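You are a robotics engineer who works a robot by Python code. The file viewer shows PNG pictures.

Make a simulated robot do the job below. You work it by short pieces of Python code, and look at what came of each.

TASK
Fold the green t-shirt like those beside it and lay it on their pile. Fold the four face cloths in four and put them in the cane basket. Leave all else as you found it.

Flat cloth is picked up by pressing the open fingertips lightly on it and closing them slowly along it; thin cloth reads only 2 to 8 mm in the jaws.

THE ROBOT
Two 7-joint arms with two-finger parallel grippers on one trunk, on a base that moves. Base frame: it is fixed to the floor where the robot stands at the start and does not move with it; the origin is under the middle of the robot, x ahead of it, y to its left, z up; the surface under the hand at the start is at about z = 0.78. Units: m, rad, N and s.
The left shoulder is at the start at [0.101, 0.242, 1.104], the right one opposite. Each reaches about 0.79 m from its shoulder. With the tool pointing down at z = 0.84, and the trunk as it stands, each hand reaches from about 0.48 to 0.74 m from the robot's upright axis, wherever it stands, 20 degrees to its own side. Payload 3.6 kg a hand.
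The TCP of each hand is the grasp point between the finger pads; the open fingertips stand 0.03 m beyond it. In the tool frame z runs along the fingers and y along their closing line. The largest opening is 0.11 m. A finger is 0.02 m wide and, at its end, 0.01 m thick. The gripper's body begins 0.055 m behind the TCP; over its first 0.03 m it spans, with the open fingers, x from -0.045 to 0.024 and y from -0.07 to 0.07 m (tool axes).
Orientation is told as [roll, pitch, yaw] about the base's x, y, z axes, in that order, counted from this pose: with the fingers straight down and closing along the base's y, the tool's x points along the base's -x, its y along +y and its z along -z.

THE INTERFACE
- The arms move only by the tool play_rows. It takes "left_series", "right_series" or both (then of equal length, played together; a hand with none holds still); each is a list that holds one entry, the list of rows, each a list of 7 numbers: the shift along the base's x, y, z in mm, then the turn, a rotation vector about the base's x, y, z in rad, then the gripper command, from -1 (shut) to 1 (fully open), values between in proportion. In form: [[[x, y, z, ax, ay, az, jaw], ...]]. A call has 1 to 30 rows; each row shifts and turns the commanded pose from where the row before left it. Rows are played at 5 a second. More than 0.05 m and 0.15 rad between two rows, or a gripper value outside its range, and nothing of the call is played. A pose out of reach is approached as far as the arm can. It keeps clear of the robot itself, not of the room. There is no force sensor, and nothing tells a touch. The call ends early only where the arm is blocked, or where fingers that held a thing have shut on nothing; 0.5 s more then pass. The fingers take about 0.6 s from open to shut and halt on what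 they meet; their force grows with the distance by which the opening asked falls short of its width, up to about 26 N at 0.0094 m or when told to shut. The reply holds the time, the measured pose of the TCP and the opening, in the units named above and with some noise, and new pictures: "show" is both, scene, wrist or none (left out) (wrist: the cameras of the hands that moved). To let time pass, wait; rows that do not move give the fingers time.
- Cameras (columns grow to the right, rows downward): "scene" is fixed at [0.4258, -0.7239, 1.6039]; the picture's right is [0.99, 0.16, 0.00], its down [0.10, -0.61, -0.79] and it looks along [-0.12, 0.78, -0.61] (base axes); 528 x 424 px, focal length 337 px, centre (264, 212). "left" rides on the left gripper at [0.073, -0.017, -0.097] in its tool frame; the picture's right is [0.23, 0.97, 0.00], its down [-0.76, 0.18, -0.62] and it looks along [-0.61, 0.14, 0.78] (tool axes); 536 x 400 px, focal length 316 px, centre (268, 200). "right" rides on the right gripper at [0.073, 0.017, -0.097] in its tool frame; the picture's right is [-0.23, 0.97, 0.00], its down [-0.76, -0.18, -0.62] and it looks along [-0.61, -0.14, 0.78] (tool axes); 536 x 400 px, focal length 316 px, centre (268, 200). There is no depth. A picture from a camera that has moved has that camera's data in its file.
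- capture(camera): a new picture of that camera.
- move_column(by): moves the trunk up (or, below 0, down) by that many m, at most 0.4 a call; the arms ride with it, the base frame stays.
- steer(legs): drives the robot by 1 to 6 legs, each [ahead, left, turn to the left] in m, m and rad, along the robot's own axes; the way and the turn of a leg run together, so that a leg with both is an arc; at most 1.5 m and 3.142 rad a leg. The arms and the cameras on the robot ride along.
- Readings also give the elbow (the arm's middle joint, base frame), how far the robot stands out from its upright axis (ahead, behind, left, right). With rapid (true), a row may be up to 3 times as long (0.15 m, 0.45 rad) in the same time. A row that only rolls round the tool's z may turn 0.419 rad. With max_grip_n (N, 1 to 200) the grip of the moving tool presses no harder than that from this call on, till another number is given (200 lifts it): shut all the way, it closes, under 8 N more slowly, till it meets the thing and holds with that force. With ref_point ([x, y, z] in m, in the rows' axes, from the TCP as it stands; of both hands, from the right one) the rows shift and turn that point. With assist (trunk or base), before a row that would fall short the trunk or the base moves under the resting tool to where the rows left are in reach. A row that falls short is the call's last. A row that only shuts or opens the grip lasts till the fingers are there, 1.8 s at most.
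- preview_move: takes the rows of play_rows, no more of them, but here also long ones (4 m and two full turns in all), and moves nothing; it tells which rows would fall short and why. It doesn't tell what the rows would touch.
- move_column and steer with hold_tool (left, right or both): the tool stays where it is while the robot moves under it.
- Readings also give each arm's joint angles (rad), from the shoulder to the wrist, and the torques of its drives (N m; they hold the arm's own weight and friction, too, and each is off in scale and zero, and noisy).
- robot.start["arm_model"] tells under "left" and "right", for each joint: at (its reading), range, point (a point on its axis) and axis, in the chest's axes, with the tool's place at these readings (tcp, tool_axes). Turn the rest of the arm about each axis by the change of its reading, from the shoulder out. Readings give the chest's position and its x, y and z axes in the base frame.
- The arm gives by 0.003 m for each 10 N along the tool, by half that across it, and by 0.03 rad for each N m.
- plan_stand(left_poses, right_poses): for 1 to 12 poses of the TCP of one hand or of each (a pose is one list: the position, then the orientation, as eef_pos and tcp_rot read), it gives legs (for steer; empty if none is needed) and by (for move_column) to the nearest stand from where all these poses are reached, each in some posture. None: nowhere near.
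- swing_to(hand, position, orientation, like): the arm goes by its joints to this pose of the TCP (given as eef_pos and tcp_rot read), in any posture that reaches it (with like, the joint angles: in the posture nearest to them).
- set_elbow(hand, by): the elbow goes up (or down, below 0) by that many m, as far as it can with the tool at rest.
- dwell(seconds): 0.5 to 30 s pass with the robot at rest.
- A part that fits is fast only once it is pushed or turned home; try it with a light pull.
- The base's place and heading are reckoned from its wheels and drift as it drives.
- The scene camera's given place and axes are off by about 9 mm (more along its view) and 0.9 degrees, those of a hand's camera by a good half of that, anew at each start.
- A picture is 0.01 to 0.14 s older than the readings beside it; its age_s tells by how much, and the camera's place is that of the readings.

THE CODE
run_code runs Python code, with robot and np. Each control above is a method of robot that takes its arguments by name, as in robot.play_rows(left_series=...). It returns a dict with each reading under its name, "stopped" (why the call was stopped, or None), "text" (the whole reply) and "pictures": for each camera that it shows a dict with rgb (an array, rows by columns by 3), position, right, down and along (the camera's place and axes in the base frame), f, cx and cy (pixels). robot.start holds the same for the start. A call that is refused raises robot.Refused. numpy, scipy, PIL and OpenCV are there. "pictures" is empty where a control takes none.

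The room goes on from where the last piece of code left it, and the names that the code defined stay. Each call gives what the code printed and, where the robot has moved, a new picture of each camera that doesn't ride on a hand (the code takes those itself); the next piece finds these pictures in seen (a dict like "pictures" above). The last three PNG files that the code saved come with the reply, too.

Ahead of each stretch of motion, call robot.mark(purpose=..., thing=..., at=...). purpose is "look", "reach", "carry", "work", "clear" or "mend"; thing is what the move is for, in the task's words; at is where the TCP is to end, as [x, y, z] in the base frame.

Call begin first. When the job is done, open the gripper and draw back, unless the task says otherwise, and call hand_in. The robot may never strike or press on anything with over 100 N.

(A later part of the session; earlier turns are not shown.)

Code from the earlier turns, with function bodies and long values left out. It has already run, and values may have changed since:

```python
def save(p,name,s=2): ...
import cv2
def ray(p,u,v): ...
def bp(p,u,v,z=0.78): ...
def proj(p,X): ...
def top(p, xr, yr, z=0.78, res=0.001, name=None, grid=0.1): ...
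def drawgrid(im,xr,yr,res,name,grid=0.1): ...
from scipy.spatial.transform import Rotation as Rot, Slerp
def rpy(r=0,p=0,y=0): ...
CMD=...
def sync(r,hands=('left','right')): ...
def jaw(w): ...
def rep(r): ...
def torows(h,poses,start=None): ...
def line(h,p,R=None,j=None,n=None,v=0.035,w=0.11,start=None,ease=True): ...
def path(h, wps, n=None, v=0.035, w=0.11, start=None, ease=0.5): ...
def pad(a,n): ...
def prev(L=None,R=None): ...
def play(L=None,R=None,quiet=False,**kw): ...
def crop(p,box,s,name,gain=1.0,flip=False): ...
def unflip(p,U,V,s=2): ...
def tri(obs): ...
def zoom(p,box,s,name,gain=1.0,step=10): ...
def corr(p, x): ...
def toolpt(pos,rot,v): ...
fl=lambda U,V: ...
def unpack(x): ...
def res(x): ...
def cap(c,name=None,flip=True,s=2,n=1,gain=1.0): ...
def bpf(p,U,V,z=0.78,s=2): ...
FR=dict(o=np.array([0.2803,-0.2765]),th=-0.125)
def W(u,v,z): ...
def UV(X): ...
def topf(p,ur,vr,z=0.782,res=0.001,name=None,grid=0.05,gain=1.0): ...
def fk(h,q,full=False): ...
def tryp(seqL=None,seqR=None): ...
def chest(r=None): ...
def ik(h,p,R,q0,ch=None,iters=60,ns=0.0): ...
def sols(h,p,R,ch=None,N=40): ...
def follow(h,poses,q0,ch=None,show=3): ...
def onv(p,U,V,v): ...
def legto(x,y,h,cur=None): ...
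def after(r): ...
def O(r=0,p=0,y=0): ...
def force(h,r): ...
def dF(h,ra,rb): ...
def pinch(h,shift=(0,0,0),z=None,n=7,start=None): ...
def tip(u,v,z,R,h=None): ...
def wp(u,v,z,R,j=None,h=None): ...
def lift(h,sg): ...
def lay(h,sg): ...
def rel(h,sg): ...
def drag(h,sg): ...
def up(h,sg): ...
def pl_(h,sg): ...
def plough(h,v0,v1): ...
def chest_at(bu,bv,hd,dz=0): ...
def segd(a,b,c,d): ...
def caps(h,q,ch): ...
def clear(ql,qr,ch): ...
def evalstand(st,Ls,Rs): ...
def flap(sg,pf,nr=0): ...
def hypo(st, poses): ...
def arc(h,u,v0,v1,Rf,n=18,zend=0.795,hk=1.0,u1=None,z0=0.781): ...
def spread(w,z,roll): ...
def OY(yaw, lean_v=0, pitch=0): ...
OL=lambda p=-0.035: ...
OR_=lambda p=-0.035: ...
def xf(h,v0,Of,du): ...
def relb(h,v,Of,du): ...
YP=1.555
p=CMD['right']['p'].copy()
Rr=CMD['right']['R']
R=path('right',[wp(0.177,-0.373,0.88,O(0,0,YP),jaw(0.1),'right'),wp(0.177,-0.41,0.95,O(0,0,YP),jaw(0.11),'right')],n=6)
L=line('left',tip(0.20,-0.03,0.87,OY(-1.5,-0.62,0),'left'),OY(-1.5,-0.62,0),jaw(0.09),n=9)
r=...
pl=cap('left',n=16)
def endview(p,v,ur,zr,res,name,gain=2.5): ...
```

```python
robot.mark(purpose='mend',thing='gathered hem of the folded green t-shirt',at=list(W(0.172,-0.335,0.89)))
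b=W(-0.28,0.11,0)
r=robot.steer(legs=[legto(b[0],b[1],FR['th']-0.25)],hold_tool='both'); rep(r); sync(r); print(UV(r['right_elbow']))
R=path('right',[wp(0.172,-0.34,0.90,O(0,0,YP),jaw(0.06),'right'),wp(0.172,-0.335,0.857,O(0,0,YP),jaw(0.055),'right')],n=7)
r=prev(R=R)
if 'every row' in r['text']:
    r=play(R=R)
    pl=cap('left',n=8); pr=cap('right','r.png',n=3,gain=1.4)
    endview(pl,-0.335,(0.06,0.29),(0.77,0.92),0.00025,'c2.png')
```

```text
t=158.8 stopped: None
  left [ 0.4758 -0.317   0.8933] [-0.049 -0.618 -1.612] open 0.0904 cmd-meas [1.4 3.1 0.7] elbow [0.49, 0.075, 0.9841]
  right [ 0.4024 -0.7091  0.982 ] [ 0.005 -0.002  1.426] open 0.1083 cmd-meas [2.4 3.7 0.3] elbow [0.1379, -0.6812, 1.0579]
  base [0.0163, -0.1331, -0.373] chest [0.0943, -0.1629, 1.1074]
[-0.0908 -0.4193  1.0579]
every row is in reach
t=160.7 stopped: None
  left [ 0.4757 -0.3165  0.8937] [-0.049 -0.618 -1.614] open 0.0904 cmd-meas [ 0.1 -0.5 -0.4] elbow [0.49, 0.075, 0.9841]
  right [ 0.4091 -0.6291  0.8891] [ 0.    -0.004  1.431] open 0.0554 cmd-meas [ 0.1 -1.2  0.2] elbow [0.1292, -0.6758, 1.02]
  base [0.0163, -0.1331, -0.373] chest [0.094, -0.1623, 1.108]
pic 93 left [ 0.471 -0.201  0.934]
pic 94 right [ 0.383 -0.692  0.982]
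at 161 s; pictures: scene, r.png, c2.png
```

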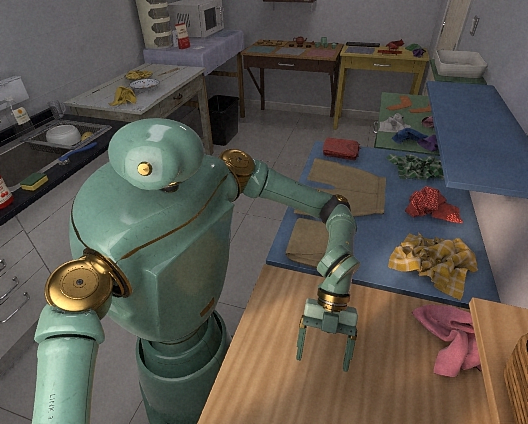

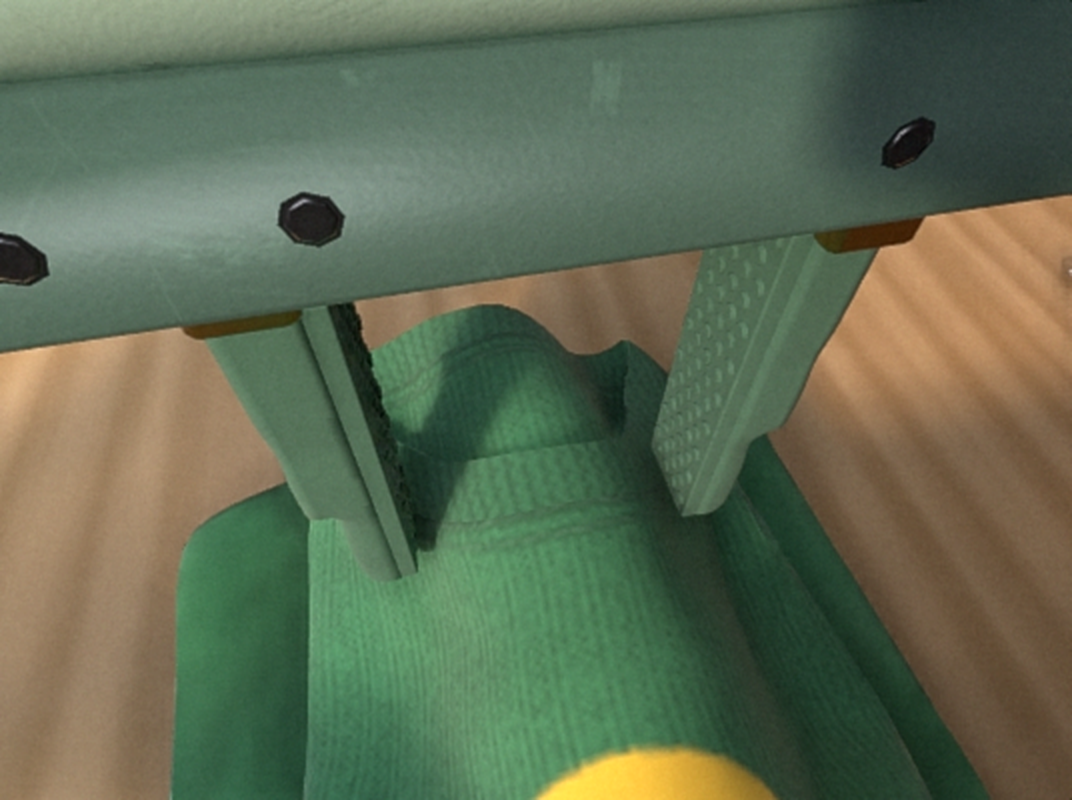

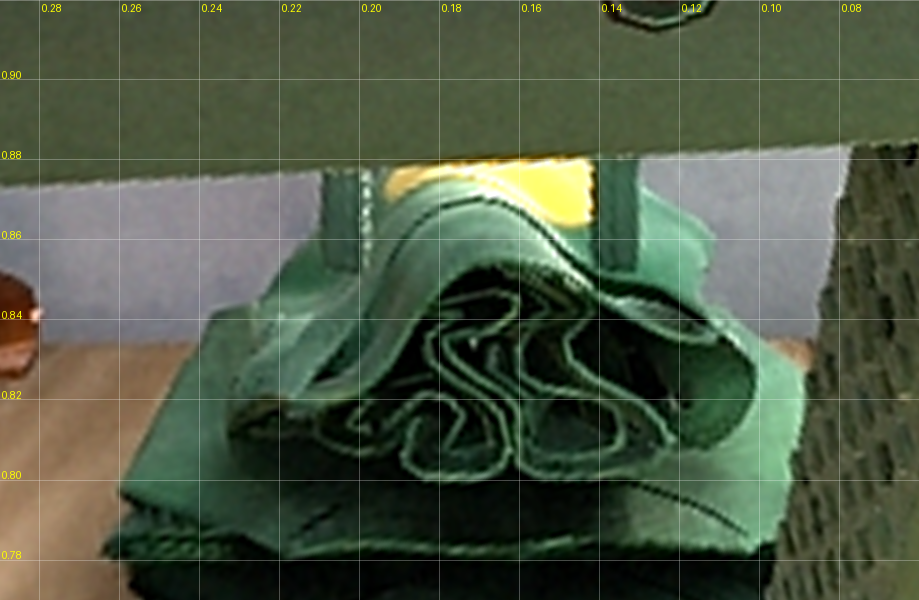

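```python
r=play(R=pinch('right',z=CMD['right']['p'][2]+0.004,n=7))
R=path('right',[wp(0.174,-0.343,0.895,O(0,0,YP),-1,'right'),wp(0.175,-0.372,0.94,OY(YP,-0.0,0)*Rot.from_euler('y',0),-1,'right')],n=7)
if r['right_opening']>0.002:
    r=play(R=R)
pl=cap('left','l.png',n=8,gain=1.8); pr=cap('right','r.png',n=3,gain=1.4)
endview(pl,-0.28,(0.06,0.29),(0.77,0.92),0.00025,'c2.png')
```

```text
t=167.8 stopped: None
  left [ 0.4758 -0.3165  0.8936] [-0.049 -0.618 -1.614] open 0.0904 cmd-meas [ 0.  -0.5 -0.3] elbow [0.49, 0.075, 0.9841]
  right [ 0.4096 -0.6298  0.894 ] [0.002 0.    1.431] open 0.0108 cmd-meas [-0.4 -0.5 -0.7] elbow [0.1301, -0.6769, 1.023]
  base [0.0163, -0.1331, -0.373] chest [0.0941, -0.1623, 1.108]
t=169.9 stopped: None
  left [ 0.4758 -0.3166  0.8936] [-0.049 -0.618 -1.614] open 0.0904 cmd-meas [ 0.  -0.4 -0.3] elbow [0.49, 0.075, 0.9841]
  right [ 0.4071 -0.667   0.9724] [ 0.    -0.002  1.433] open 0.0107 cmd-meas [ 0.5 -0.4 -0.1] elbow [0.1318, -0.6861, 1.0729]
  base [0.0163, -0.1331, -0.373] chest [0.094, -0.1624, 1.1079]
pic 95 left [ 0.471 -0.201  0.934]
pic 96 right [ 0.382 -0.729  1.065]
at 171 s; pictures: scene, l.png, r.png, c2.png
```

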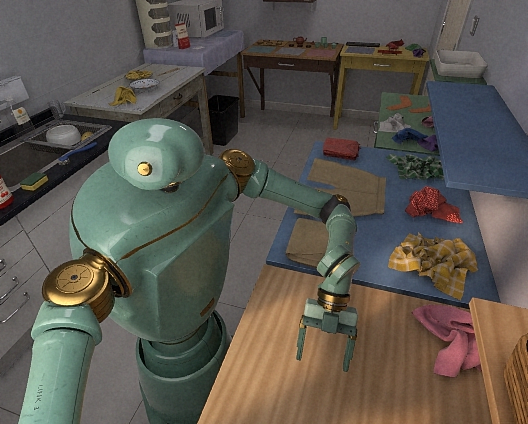

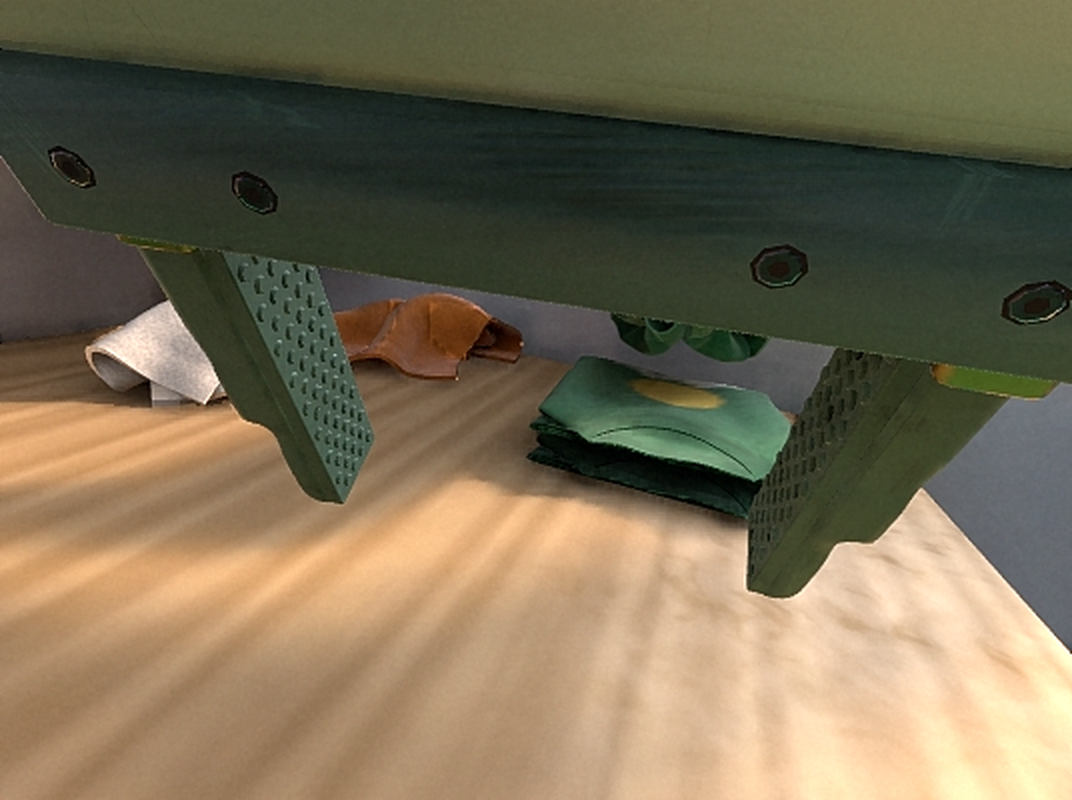

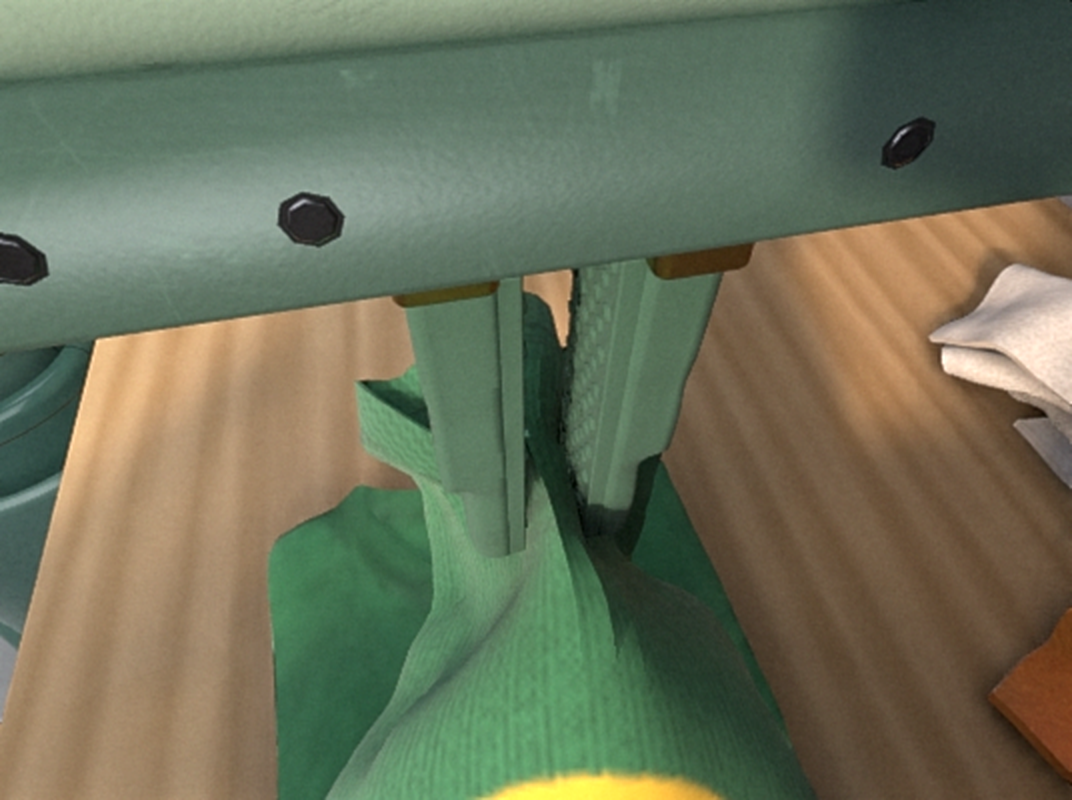

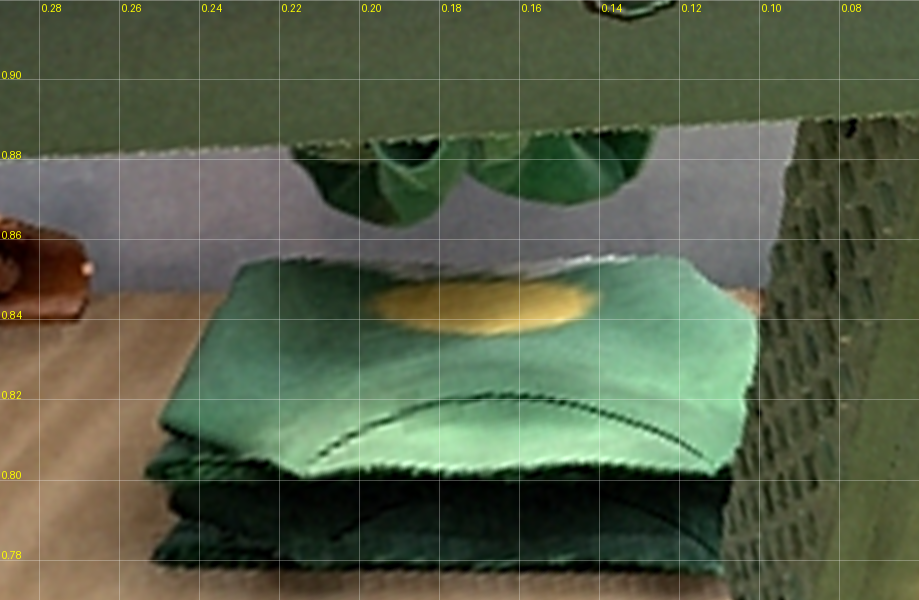

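```python
R=path('right',[wp(0.177,-0.25,0.935,O(0,0,YP),-1,'right'),wp(0.177,-0.11,0.895,O(0,0,YP),-1,'right'),wp(0.177,-0.035,0.822,O(0,0,YP),-1,'right')],n=16)
R+=[wp(0.177,-0.035,0.820,O(0,0,YP),jaw(w),'right') for w in (0.03,0.06,0.09)]
R+=path('right',[wp(0.177,-0.04,0.87,O(0,0,YP),jaw(0.1),'right'),wp(0.165,-0.15,0.90,O(0,0,0.75),jaw(0.07),'right'),wp(0.155,-0.175,0.885,O(0,0,0.0),jaw(0.06),'right')],start=R[-1],n=16,ease=0.3)
L=line('left',tip(0.21,0.24,0.88,OY(-1.6,-0.6,0),'left'),OY(-1.6,-0.6,0),jaw(0.11),n=9)
r=prev(L,R)
if 'every row' in r['text']:
    robot.mark(purpose='mend',thing='folded green t-shirt',at=list(W(0.177,-0.035,0.85)))
    play(L,R[:19],quiet=True); r=play(None,R[19:])
    pl=cap('left',n=8,gain=1.8); pr=cap('right',n=3,gain=1.4)
    endview(pl,0.02,(0.04,0.31),(0.76,0.90),0.0003,'c2.png',gain=1.8)
    topf(pr,(0.03,0.33),(-0.3,0.1),z=0.795,res=0.0004,name='t3.png',gain=1.4,grid=0.025)
    s=cap('scene',n=6); topf(s,(0.0,0.4),(-0.25,0.15),z=0.795,res=0.0005,name='top.png',gain=1.2);
```

```text
every row is in reach
t=179.2 stopped: None
  left [ 0.5205 -0.047   0.9049] [ 0.019 -0.599 -1.728] open 0.1083 cmd-meas [ 0.2 -0.7 -0.5] elbow [0.3831, 0.3071, 1.0602]
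  right [ 0.4128 -0.4695  0.9174] [ 0.002  0.002 -0.129] open 0.0603 cmd-meas [-0.5  0.  -0.1] elbow [0.1919, -0.6569, 1.099]
  base [0.0163, -0.1331, -0.373] chest [0.0944, -0.1622, 1.1069]
pic 97 left [0.522 0.068 0.947]
pic 98 right [ 0.349 -0.444  1.01 ]
pic 99 scene [ 0.426 -0.719  1.598]
at 179 s; pictures: scene, c2.png, t3.png, top.png
```

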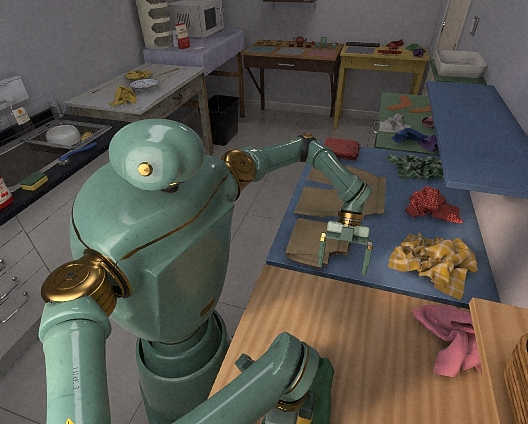

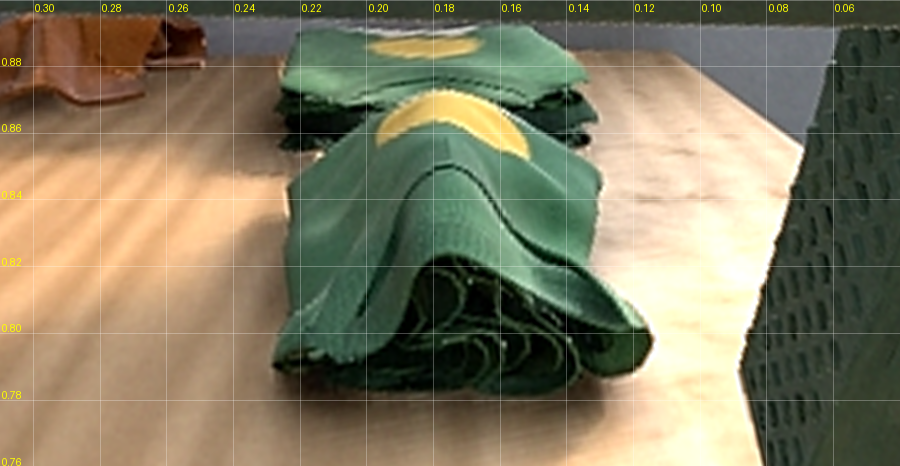

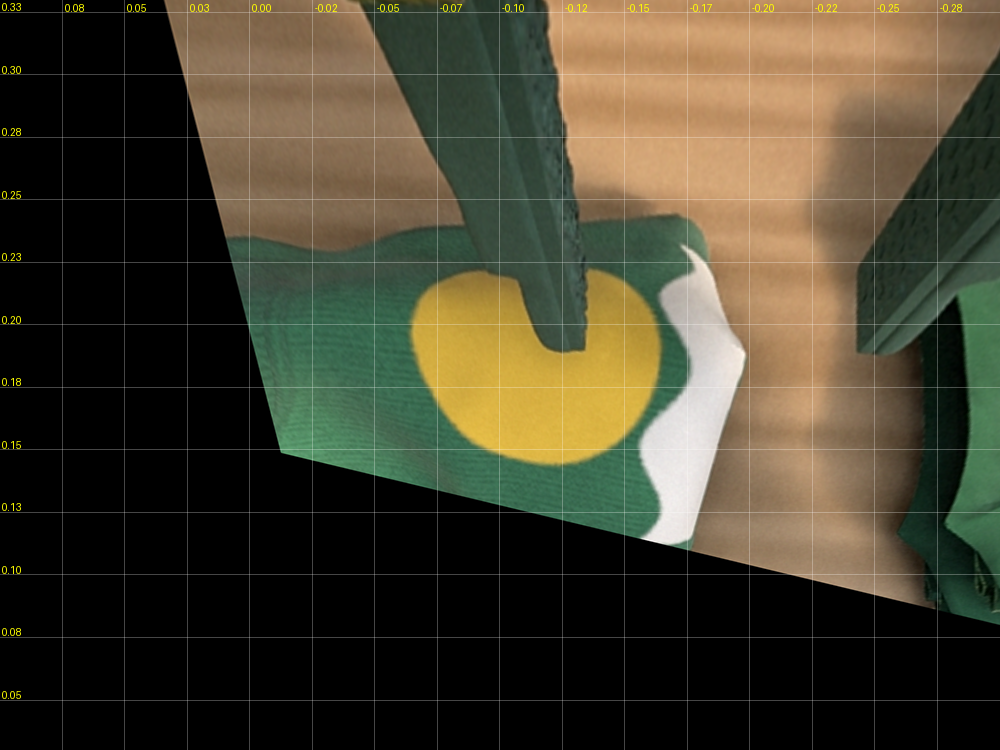

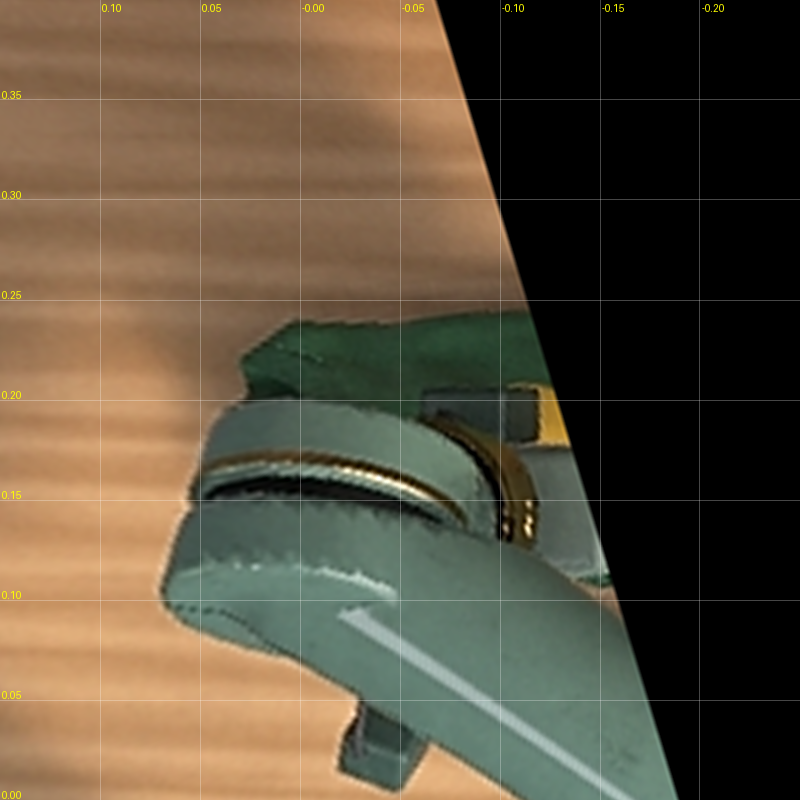

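```python
def spread2(h,u,v,w0,w1,z,Rr,n=8):
    return [wp(u,v,z,Rr,jaw(w),h) for w in np.linspace(w0,w1,n+1)]
Ry=O(0,0,YP)
R=path('right',[wp(0.177,-0.135,0.86,O(0,0,1.4),jaw(0.058),'right'),wp(0.178,-0.135,0.83,Ry,jaw(0.058),'right'),wp(0.178,-0.135,0.7838,Ry,jaw(0.058),'right')],n=18,ease=0.3)
R+=spread2('right',0.178,-0.135,0.058,0.11,0.7838,Ry)
robot.mark(purpose='mend',thing='spread the folded green t-shirt flat',at=list(R[-1][0]))
r=play(R=R)
pl=cap('left',n=8,gain=1.8); pr=cap('right','r.png',n=3,gain=1.2)
endview(pl,0.02,(0.04,0.31),(0.76,0.90),0.0003,'c2.png',gain=1.8)
```

```text
t=184.9 stopped: None
  left [ 0.5201 -0.0464  0.905 ] [ 0.019 -0.6   -1.73 ] open 0.1083 cmd-meas [ 0.6 -1.3 -0.6] elbow [0.383, 0.3068, 1.061]
  right [ 0.4409 -0.4316  0.821 ] [ 0.01  -0.002  1.433] open 0.1096 cmd-meas [-0.8 -1.  -4.9] elbow [0.2149, -0.6089, 0.983]
  base [0.0163, -0.1331, -0.373] chest [0.0934, -0.1612, 1.1085]
pic 100 left [0.522 0.068 0.947]
pic 101 right [ 0.416 -0.495  0.914]
at 185 s; pictures: scene, r.png, c2.png
```

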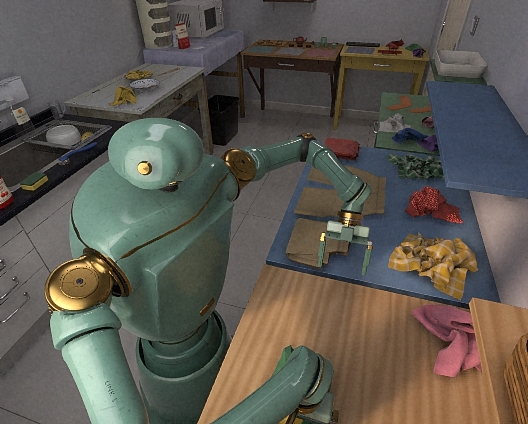

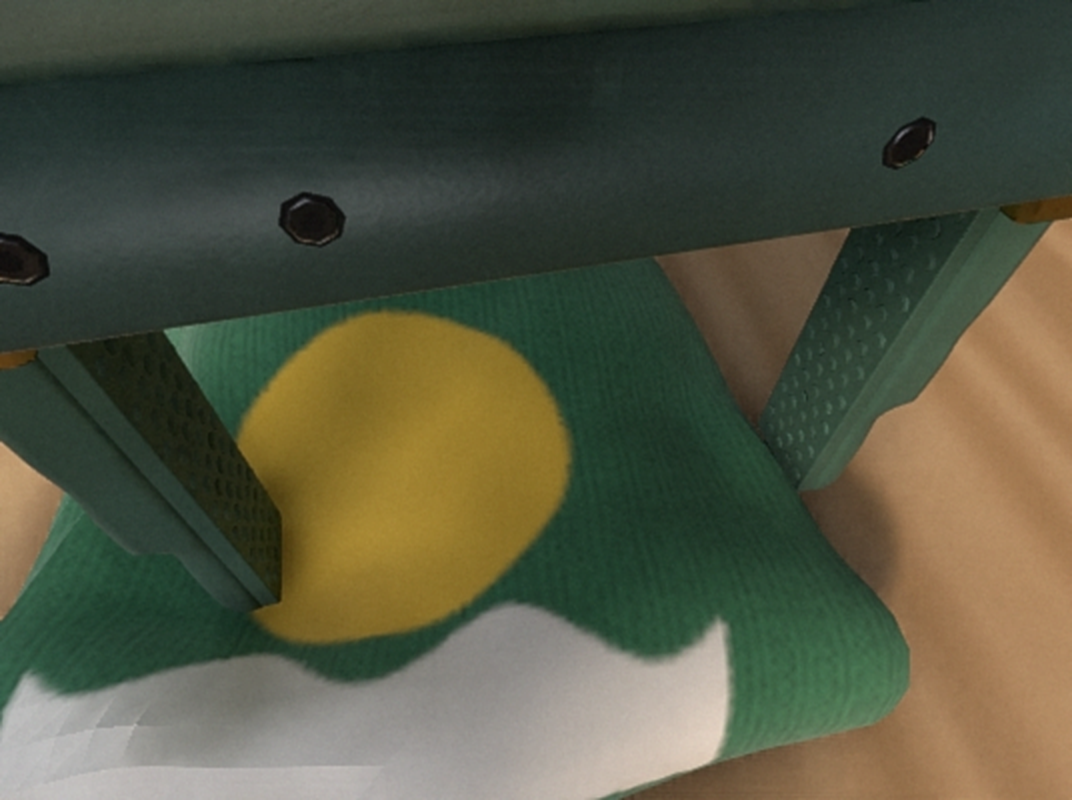

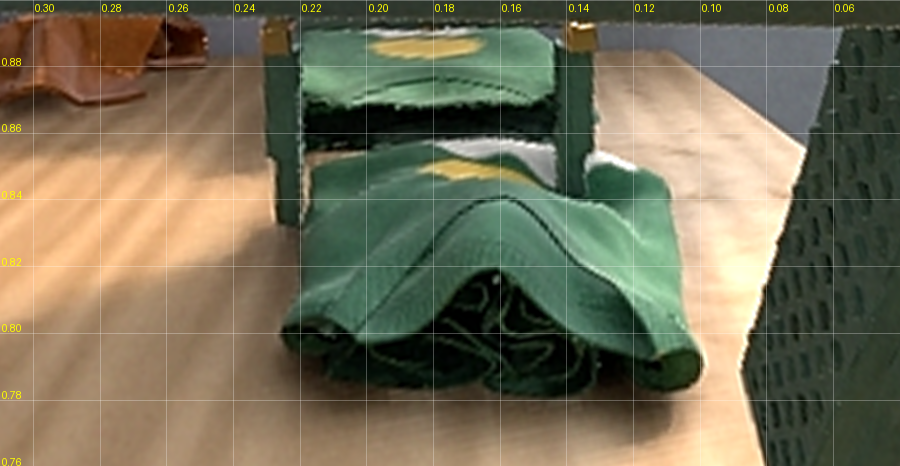

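```python
R=path('right',[wp(0.178,-0.137,0.83,Ry,jaw(0.11),'right'),wp(0.14,-0.14,0.885,O(0,0,0.8),jaw(0.08),'right'),wp(0.10,-0.15,0.895,O(0,0,0.0),jaw(0.06),'right')],n=16,ease=0.3)
r=play(R=R)
pl=cap('left',n=8,gain=1.8); pr=cap('right','r.png',n=3,gain=1.2)
endview(pl,0.02,(0.04,0.31),(0.76,0.90),0.0003,'c2.png',gain=1.8)
topf(pr,(0.0,0.3),(-0.3,0.1),z=0.797,res=0.0004,name='t3.png',gain=1.4,grid=0.025);
```

```text
t=189.2 stopped: None
  left [ 0.5208 -0.0471  0.9047] [ 0.019 -0.599 -1.728] open 0.1083 cmd-meas [-0.1 -0.6 -0.3] elbow [0.3829, 0.3071, 1.06]
  right [ 0.3609 -0.4381  0.9276] [-0.003 -0.002 -0.129] open 0.0588 cmd-meas [-0.1  0.3 -0.3] elbow [0.181, -0.6638, 1.1139]
  base [0.0163, -0.1331, -0.373] chest [0.0942, -0.1619, 1.1074]
pic 102 left [0.522 0.068 0.947]
pic 103 right [ 0.297 -0.412  1.02 ]
at 189 s; pictures: scene, r.png, c2.png, t3.png
```

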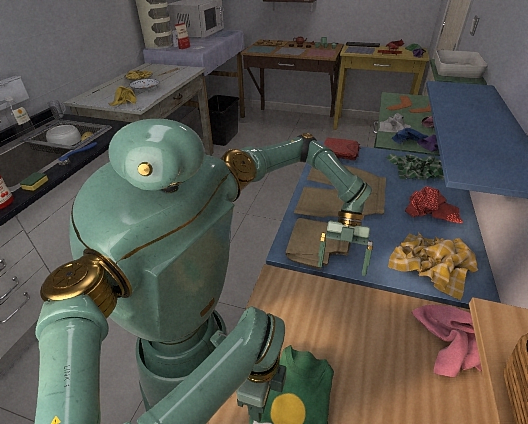

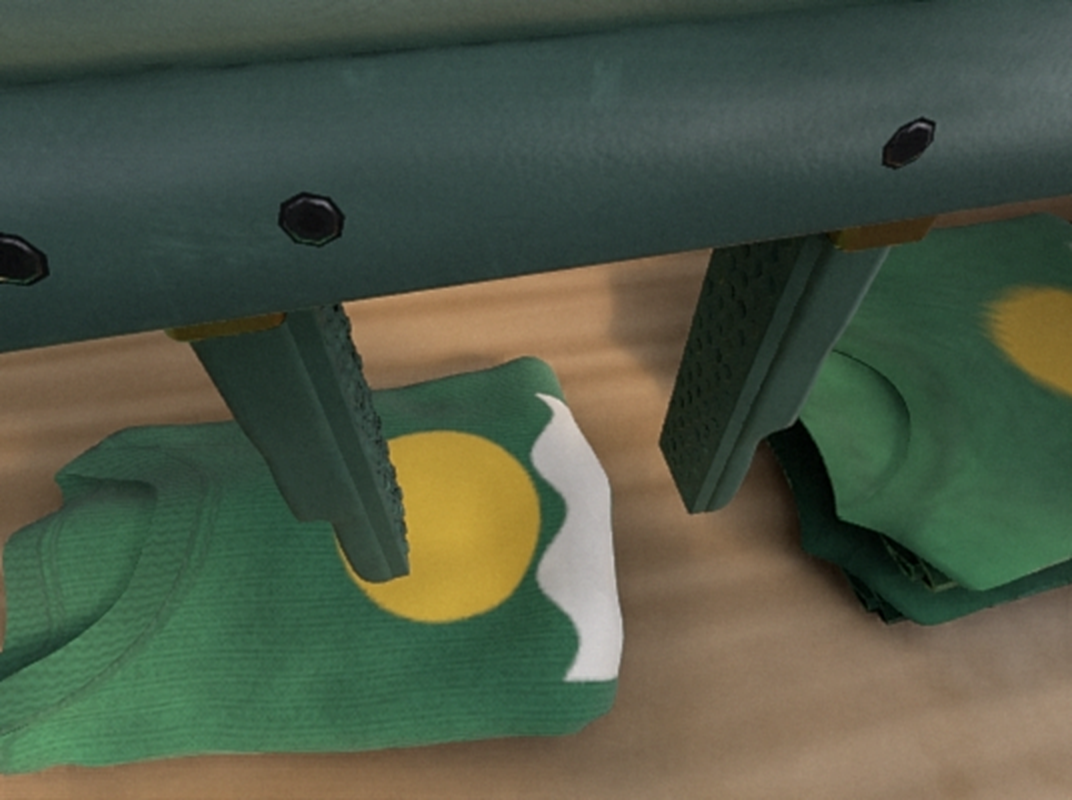

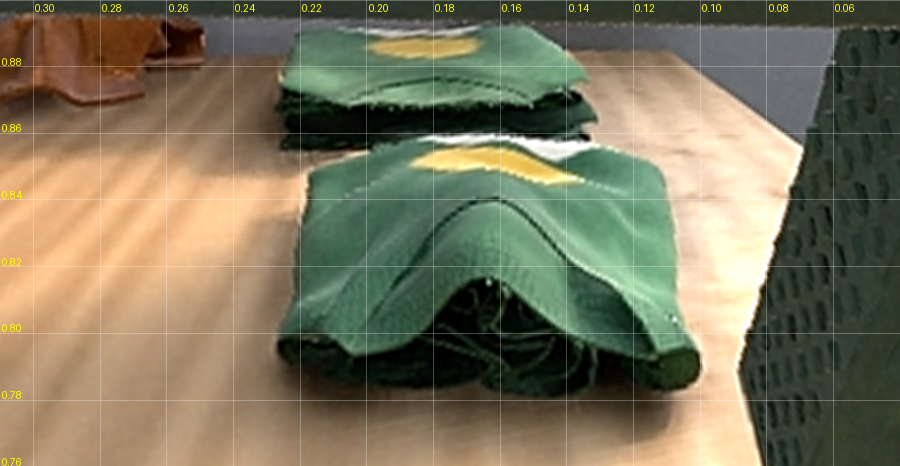

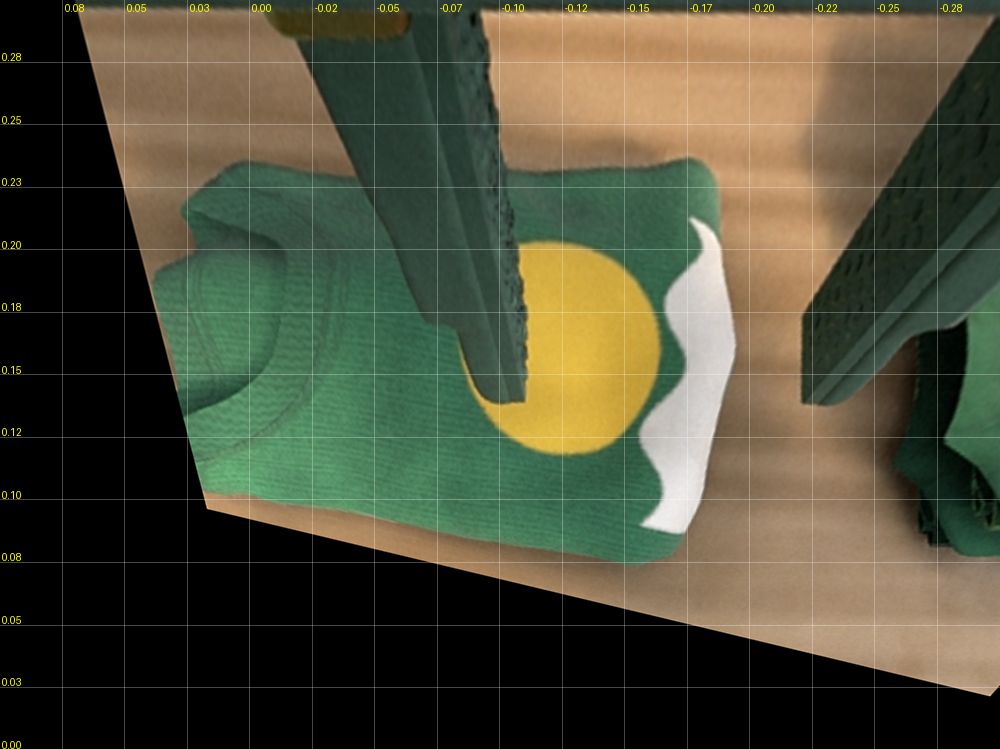

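```python
psi=-0.09; dv_=np.array([-np.sin(psi),np.cos(psi)]); fi=np.array([0.162,-0.143])   # inner finger's inner face
def gp(w,zi,roll,j=None):
    c=fi-dv_*(w/2)*np.cos(roll); return wp(c[0],c[1],zi-np.sin(roll)*(w/2),O(roll,0,psi),jaw(w) if j is None else j,'right')
R=path('right',[gp(0.06,0.83,0.08),gp(0.06,0.7865,0.08)],n=7)
robot.mark(purpose='reach',thing='folded end of the green t-shirt',at=list(R[-1][0]))
r=play(R=R)
pr=cap('right','r0.png',n=2,gain=1.2)
dz=(CMD['right']['p']-r['right_eef_pos'])[2]; print(dz)
```

```text
t=191.0 stopped: None
  left [ 0.5205 -0.047   0.9049] [ 0.019 -0.599 -1.729] open 0.1083 cmd-meas [ 0.2 -0.7 -0.5] elbow [0.3829, 0.3071, 1.06]
  right [ 0.4162 -0.4697  0.8184] [ 0.086  0.002 -0.218] open 0.0588 cmd-meas [ 0.1 -0.4 -2.1] elbow [0.1801, -0.6559, 1.0338]
  base [0.0163, -0.1331, -0.373] chest [0.0938, -0.1618, 1.1078]
pic 104 right [ 0.354 -0.447  0.912]
-0.0020933896299967225
at 191 s; pictures: scene, r0.png
```

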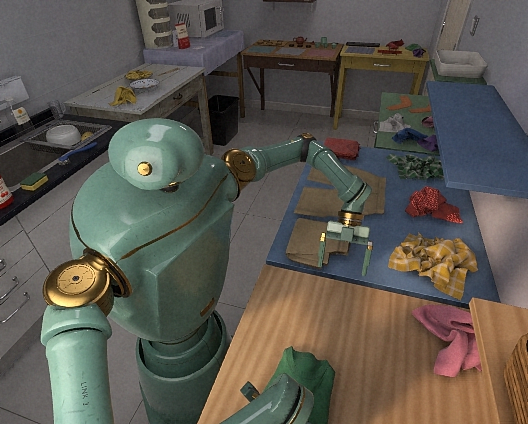

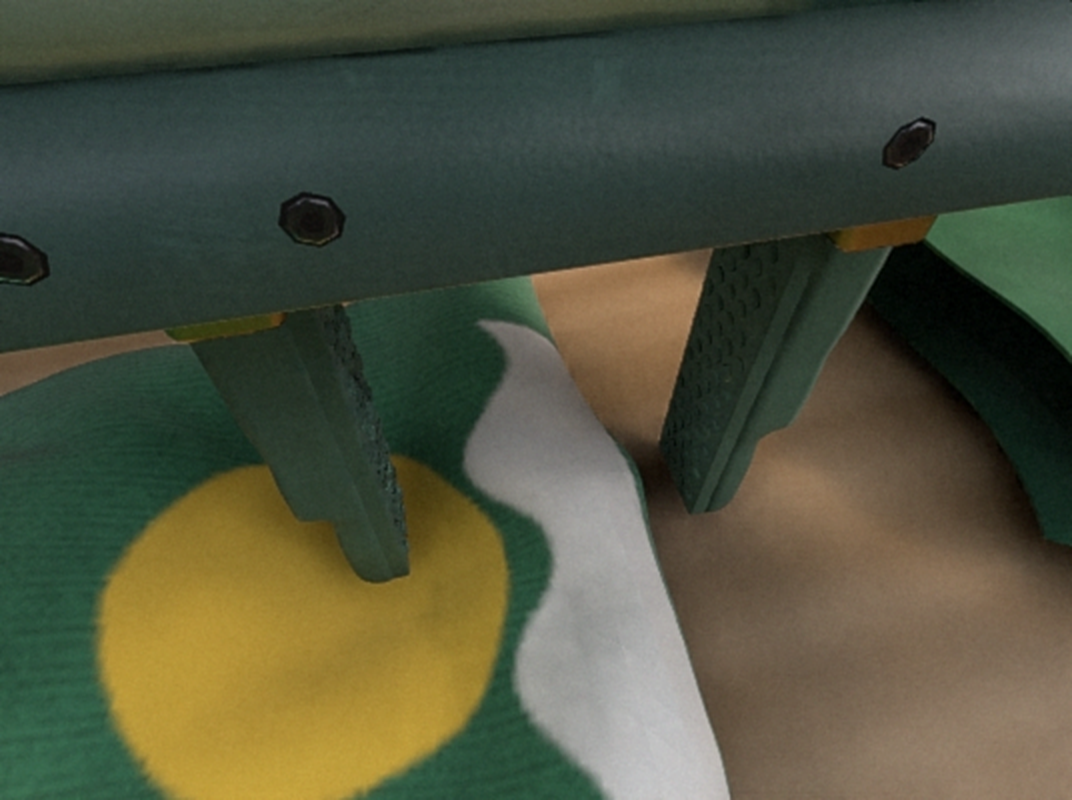

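```python
ws=np.linspace(0.054,0.012,8)
R=[gp(w,0.787,0.12+0.13*i/7) for i,w in enumerate(ws)]+[gp(0.012,0.787,0.25,-1)]*3
robot.mark(purpose='work',thing='pinch the folded end of the green t-shirt',at=list(R[-1][0]))
r=play(R=R)
pr=cap('right','r0.png',n=2,gain=1.2)
if r['right_opening']>0.005:
    R=path('right',[wp(0.164,-0.14,0.84,O(0.18,0,psi),-1,'right'),wp(0.168,-0.125,0.92,O(0.05,0,-0.05),-1,'right'),wp(0.173,-0.15,1.0,O(0,0,0),-1,'right')],n=11)
    robot.mark(purpose='carry',thing='folded green t-shirt',at=list(W(0.177,-0.445,0.86)))
    r=play(R=R)
    pl=cap('left','l.png',n=6,gain=1.5); pr=cap('right','r.png',n=3,gain=1.2)
```

```text
t=194.2 stopped: None
  left [ 0.5206 -0.047   0.9048] [ 0.019 -0.599 -1.729] open 0.1083 cmd-meas [ 0.1 -0.7 -0.4] elbow [0.3829, 0.3071, 1.06]
  right [ 0.42   -0.4518  0.819 ] [ 0.251 -0.007 -0.216] open 0.0089 cmd-meas [ 0.4  0.3 -2.1] elbow [0.1681, -0.6591, 1.0211]
  base [0.0163, -0.1331, -0.373] chest [0.094, -0.1619, 1.1077]
pic 105 right [ 0.354 -0.444  0.913]
t=196.8 stopped: None
  left [ 0.5208 -0.047   0.9047] [ 0.019 -0.599 -1.728] open 0.1083 cmd-meas [-0.1 -0.7 -0.3] elbow [0.3829, 0.3071, 1.06]
  right [ 0.4329 -0.4462  1.0328] [ 0.     0.    -0.124] open 0.0084 cmd-meas [ 0.3 -0.7 -0.5] elbow [0.2142, -0.631, 1.176]
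  base [0.0163, -0.1331, -0.373] chest [0.0942, -0.1619, 1.1078]
pic 106 left [0.522 0.068 0.947]
pic 107 right [ 0.37  -0.421  1.125]
at 199 s; pictures: scene, r0.png, l.png, r.png
```

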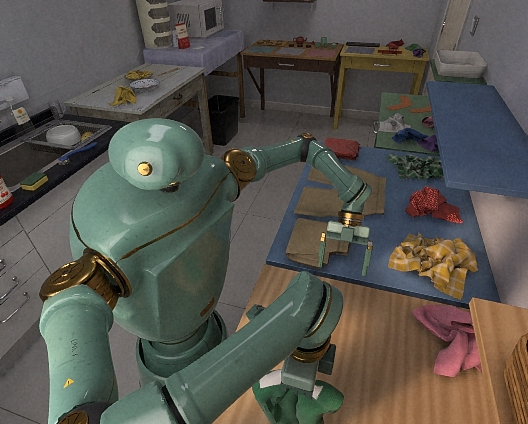

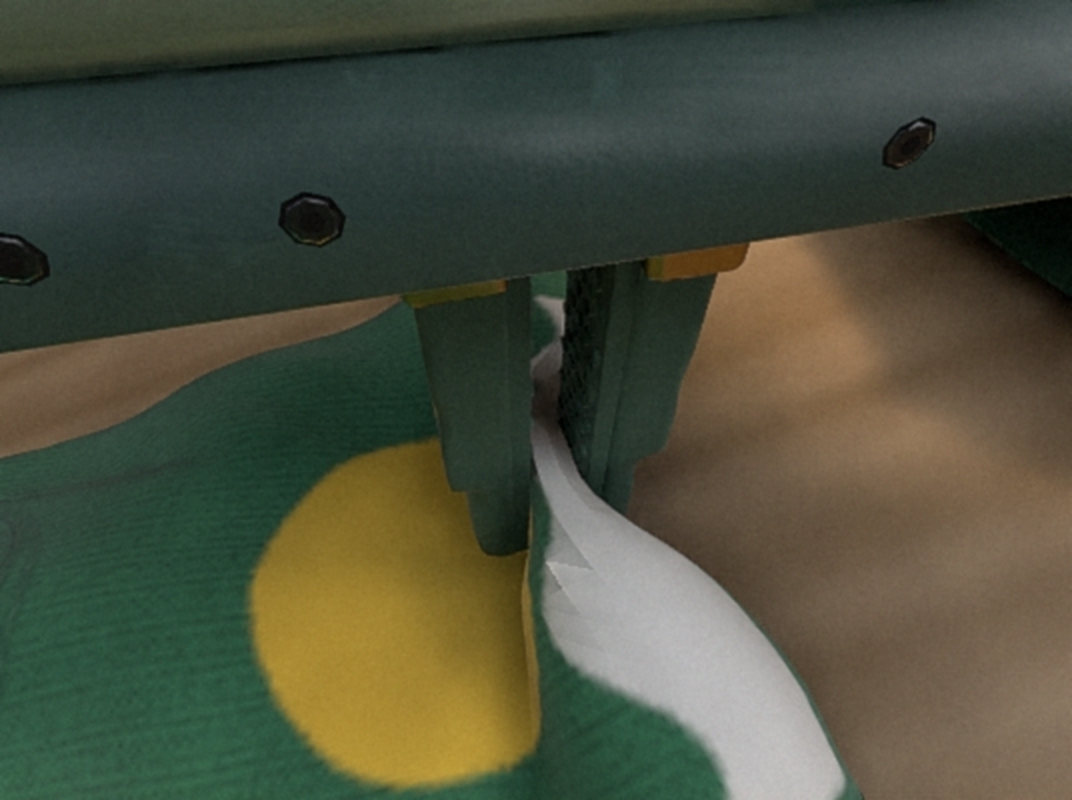

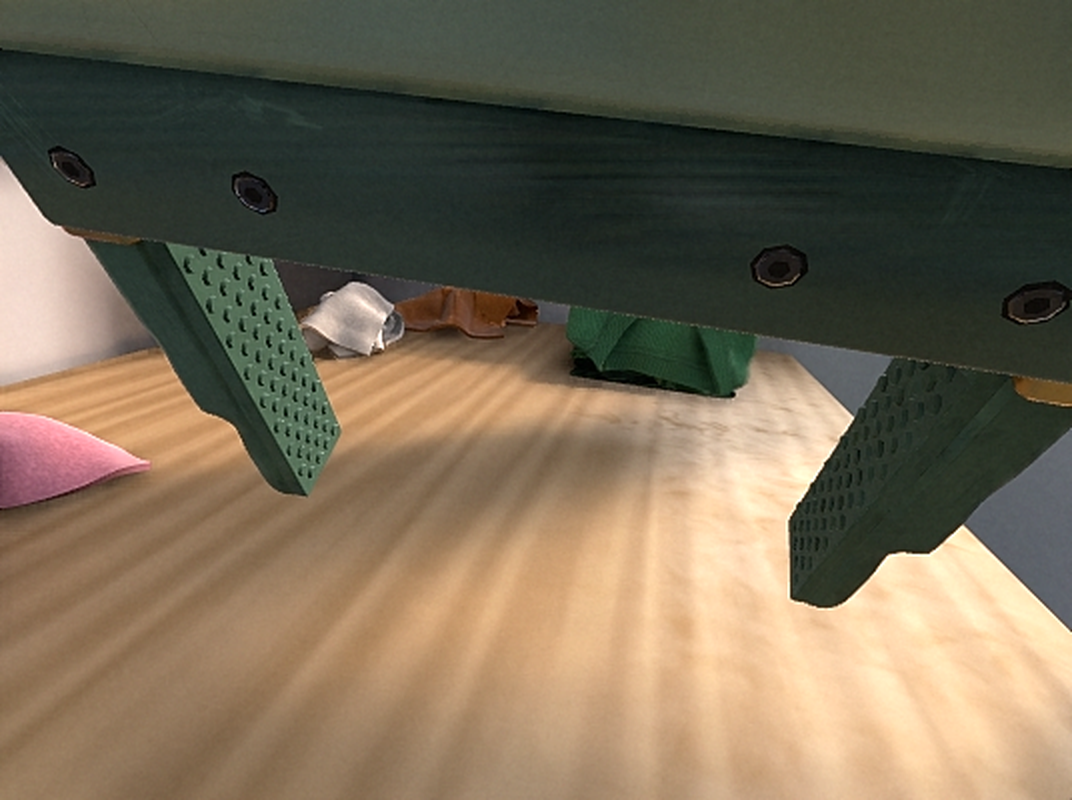

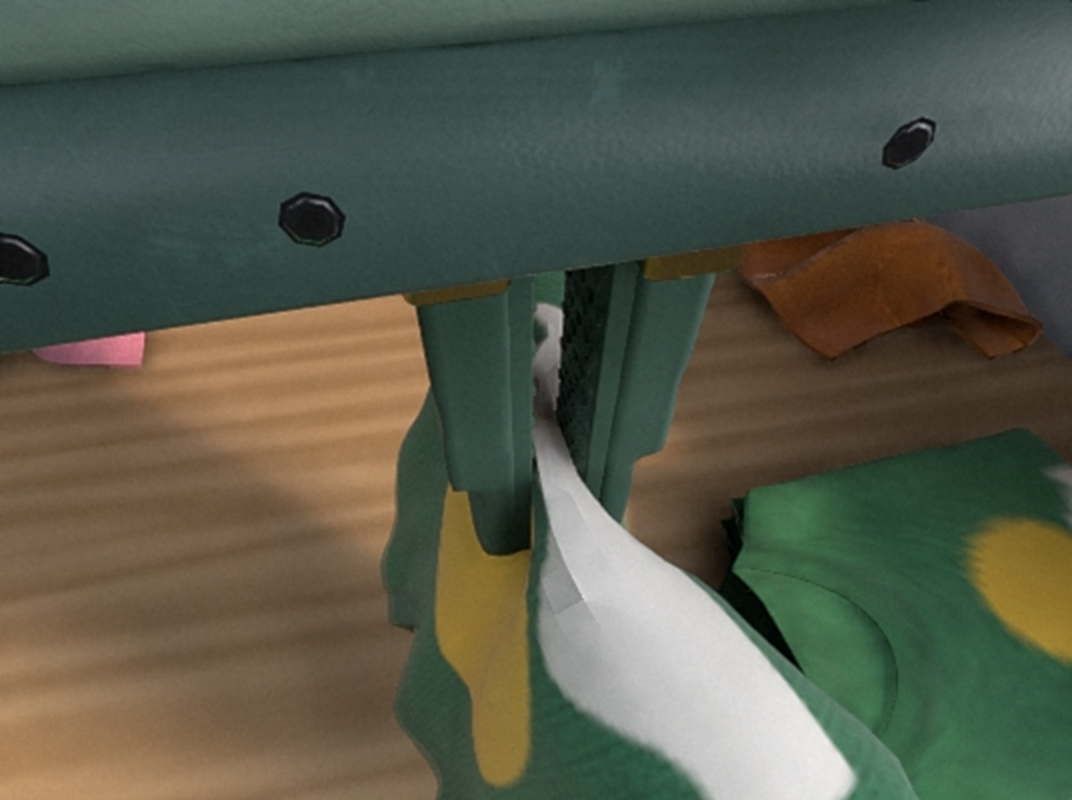

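```python
s=cap('scene',n=10); zoom(s,(235,330,365,424),8,'c1.png',1.8)
pl=cap('left',n=10); endview(pl,-0.15,(0.04,0.31),(0.76,0.90),0.0003,'c2.png',gain=2.2)
```

```text
pic 108 scene [ 0.426 -0.719  1.598]
pic 109 left [0.522 0.068 0.947]
at 199 s; pictures: c1.png, c2.png
```

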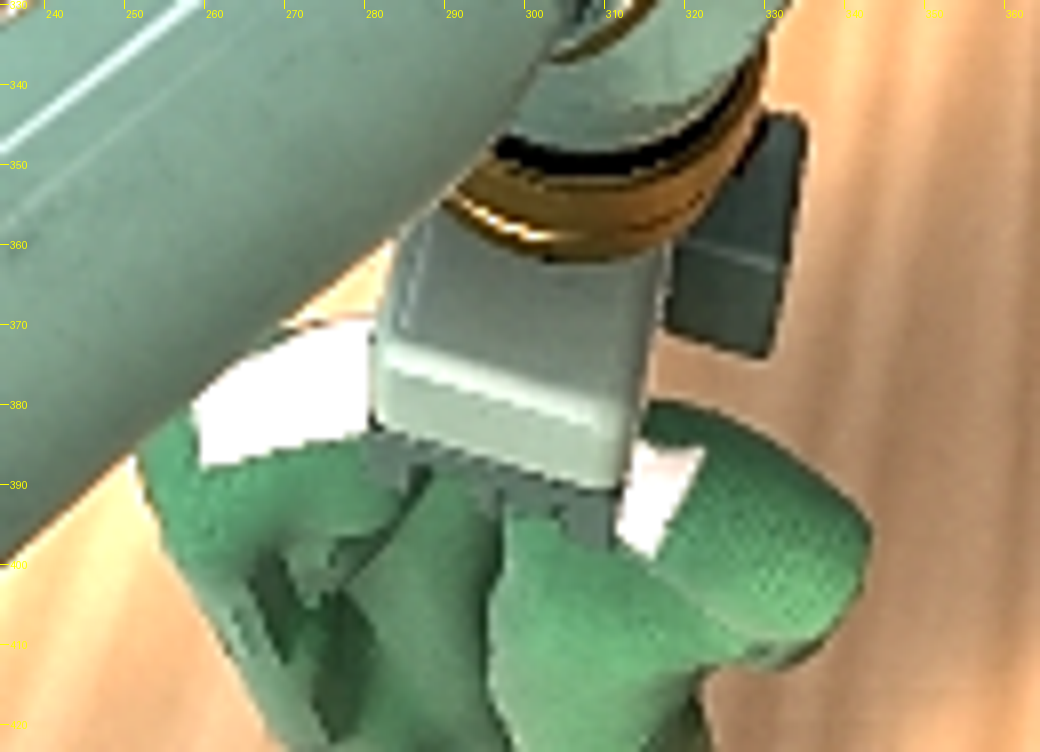

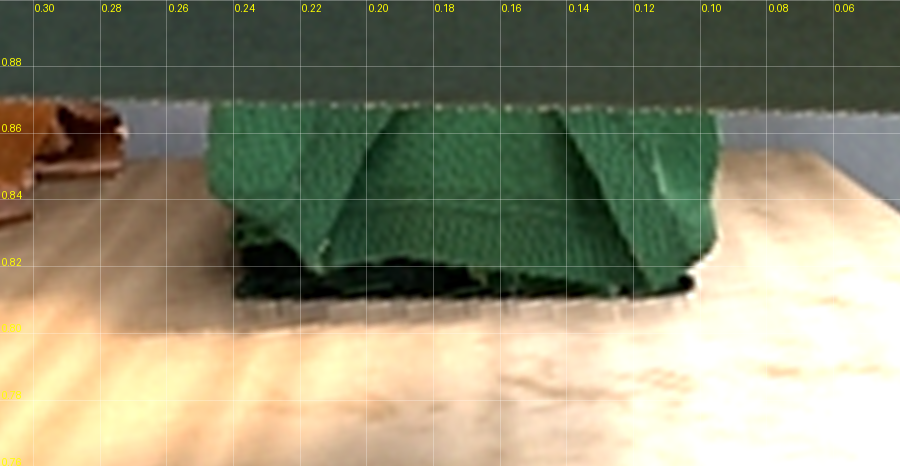

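```python
R=line('right',tip(0.175,-0.02,1.03,O(),'right'),O(),n=7)
robot.mark(purpose='look',thing='hem half of the green t-shirt',at=list(R[-1][0]))
r=play(R=R)
s=cap('scene',n=10); zoom(s,(245,280,385,424),7,'c1.png',1.8)
endview(s,-0.04,(0.04,0.31),(0.80,1.06),0.0003,'c2.png',gain=2.0)
pl=cap('left','l.png',n=6,gain=1.5)
```

```text
t=200.5 stopped: None
  left [ 0.5209 -0.047   0.9048] [ 0.019 -0.599 -1.728] open 0.1083 cmd-meas [-0.2 -0.7 -0.4] elbow [0.3831, 0.3069, 1.0591]
  right [ 0.4521 -0.3174  1.0623] [-0.002  0.002 -0.124] open 0.0084 cmd-meas [-0.7 -0.8  0. ] elbow [0.2749, -0.5428, 1.2141]
  base [0.0163, -0.1331, -0.373] chest [0.095, -0.162, 1.1059]
pic 110 scene [ 0.426 -0.719  1.598]
pic 111 left [0.523 0.068 0.947]
at 203 s; pictures: scene, c1.png, c2.png, l.png
```

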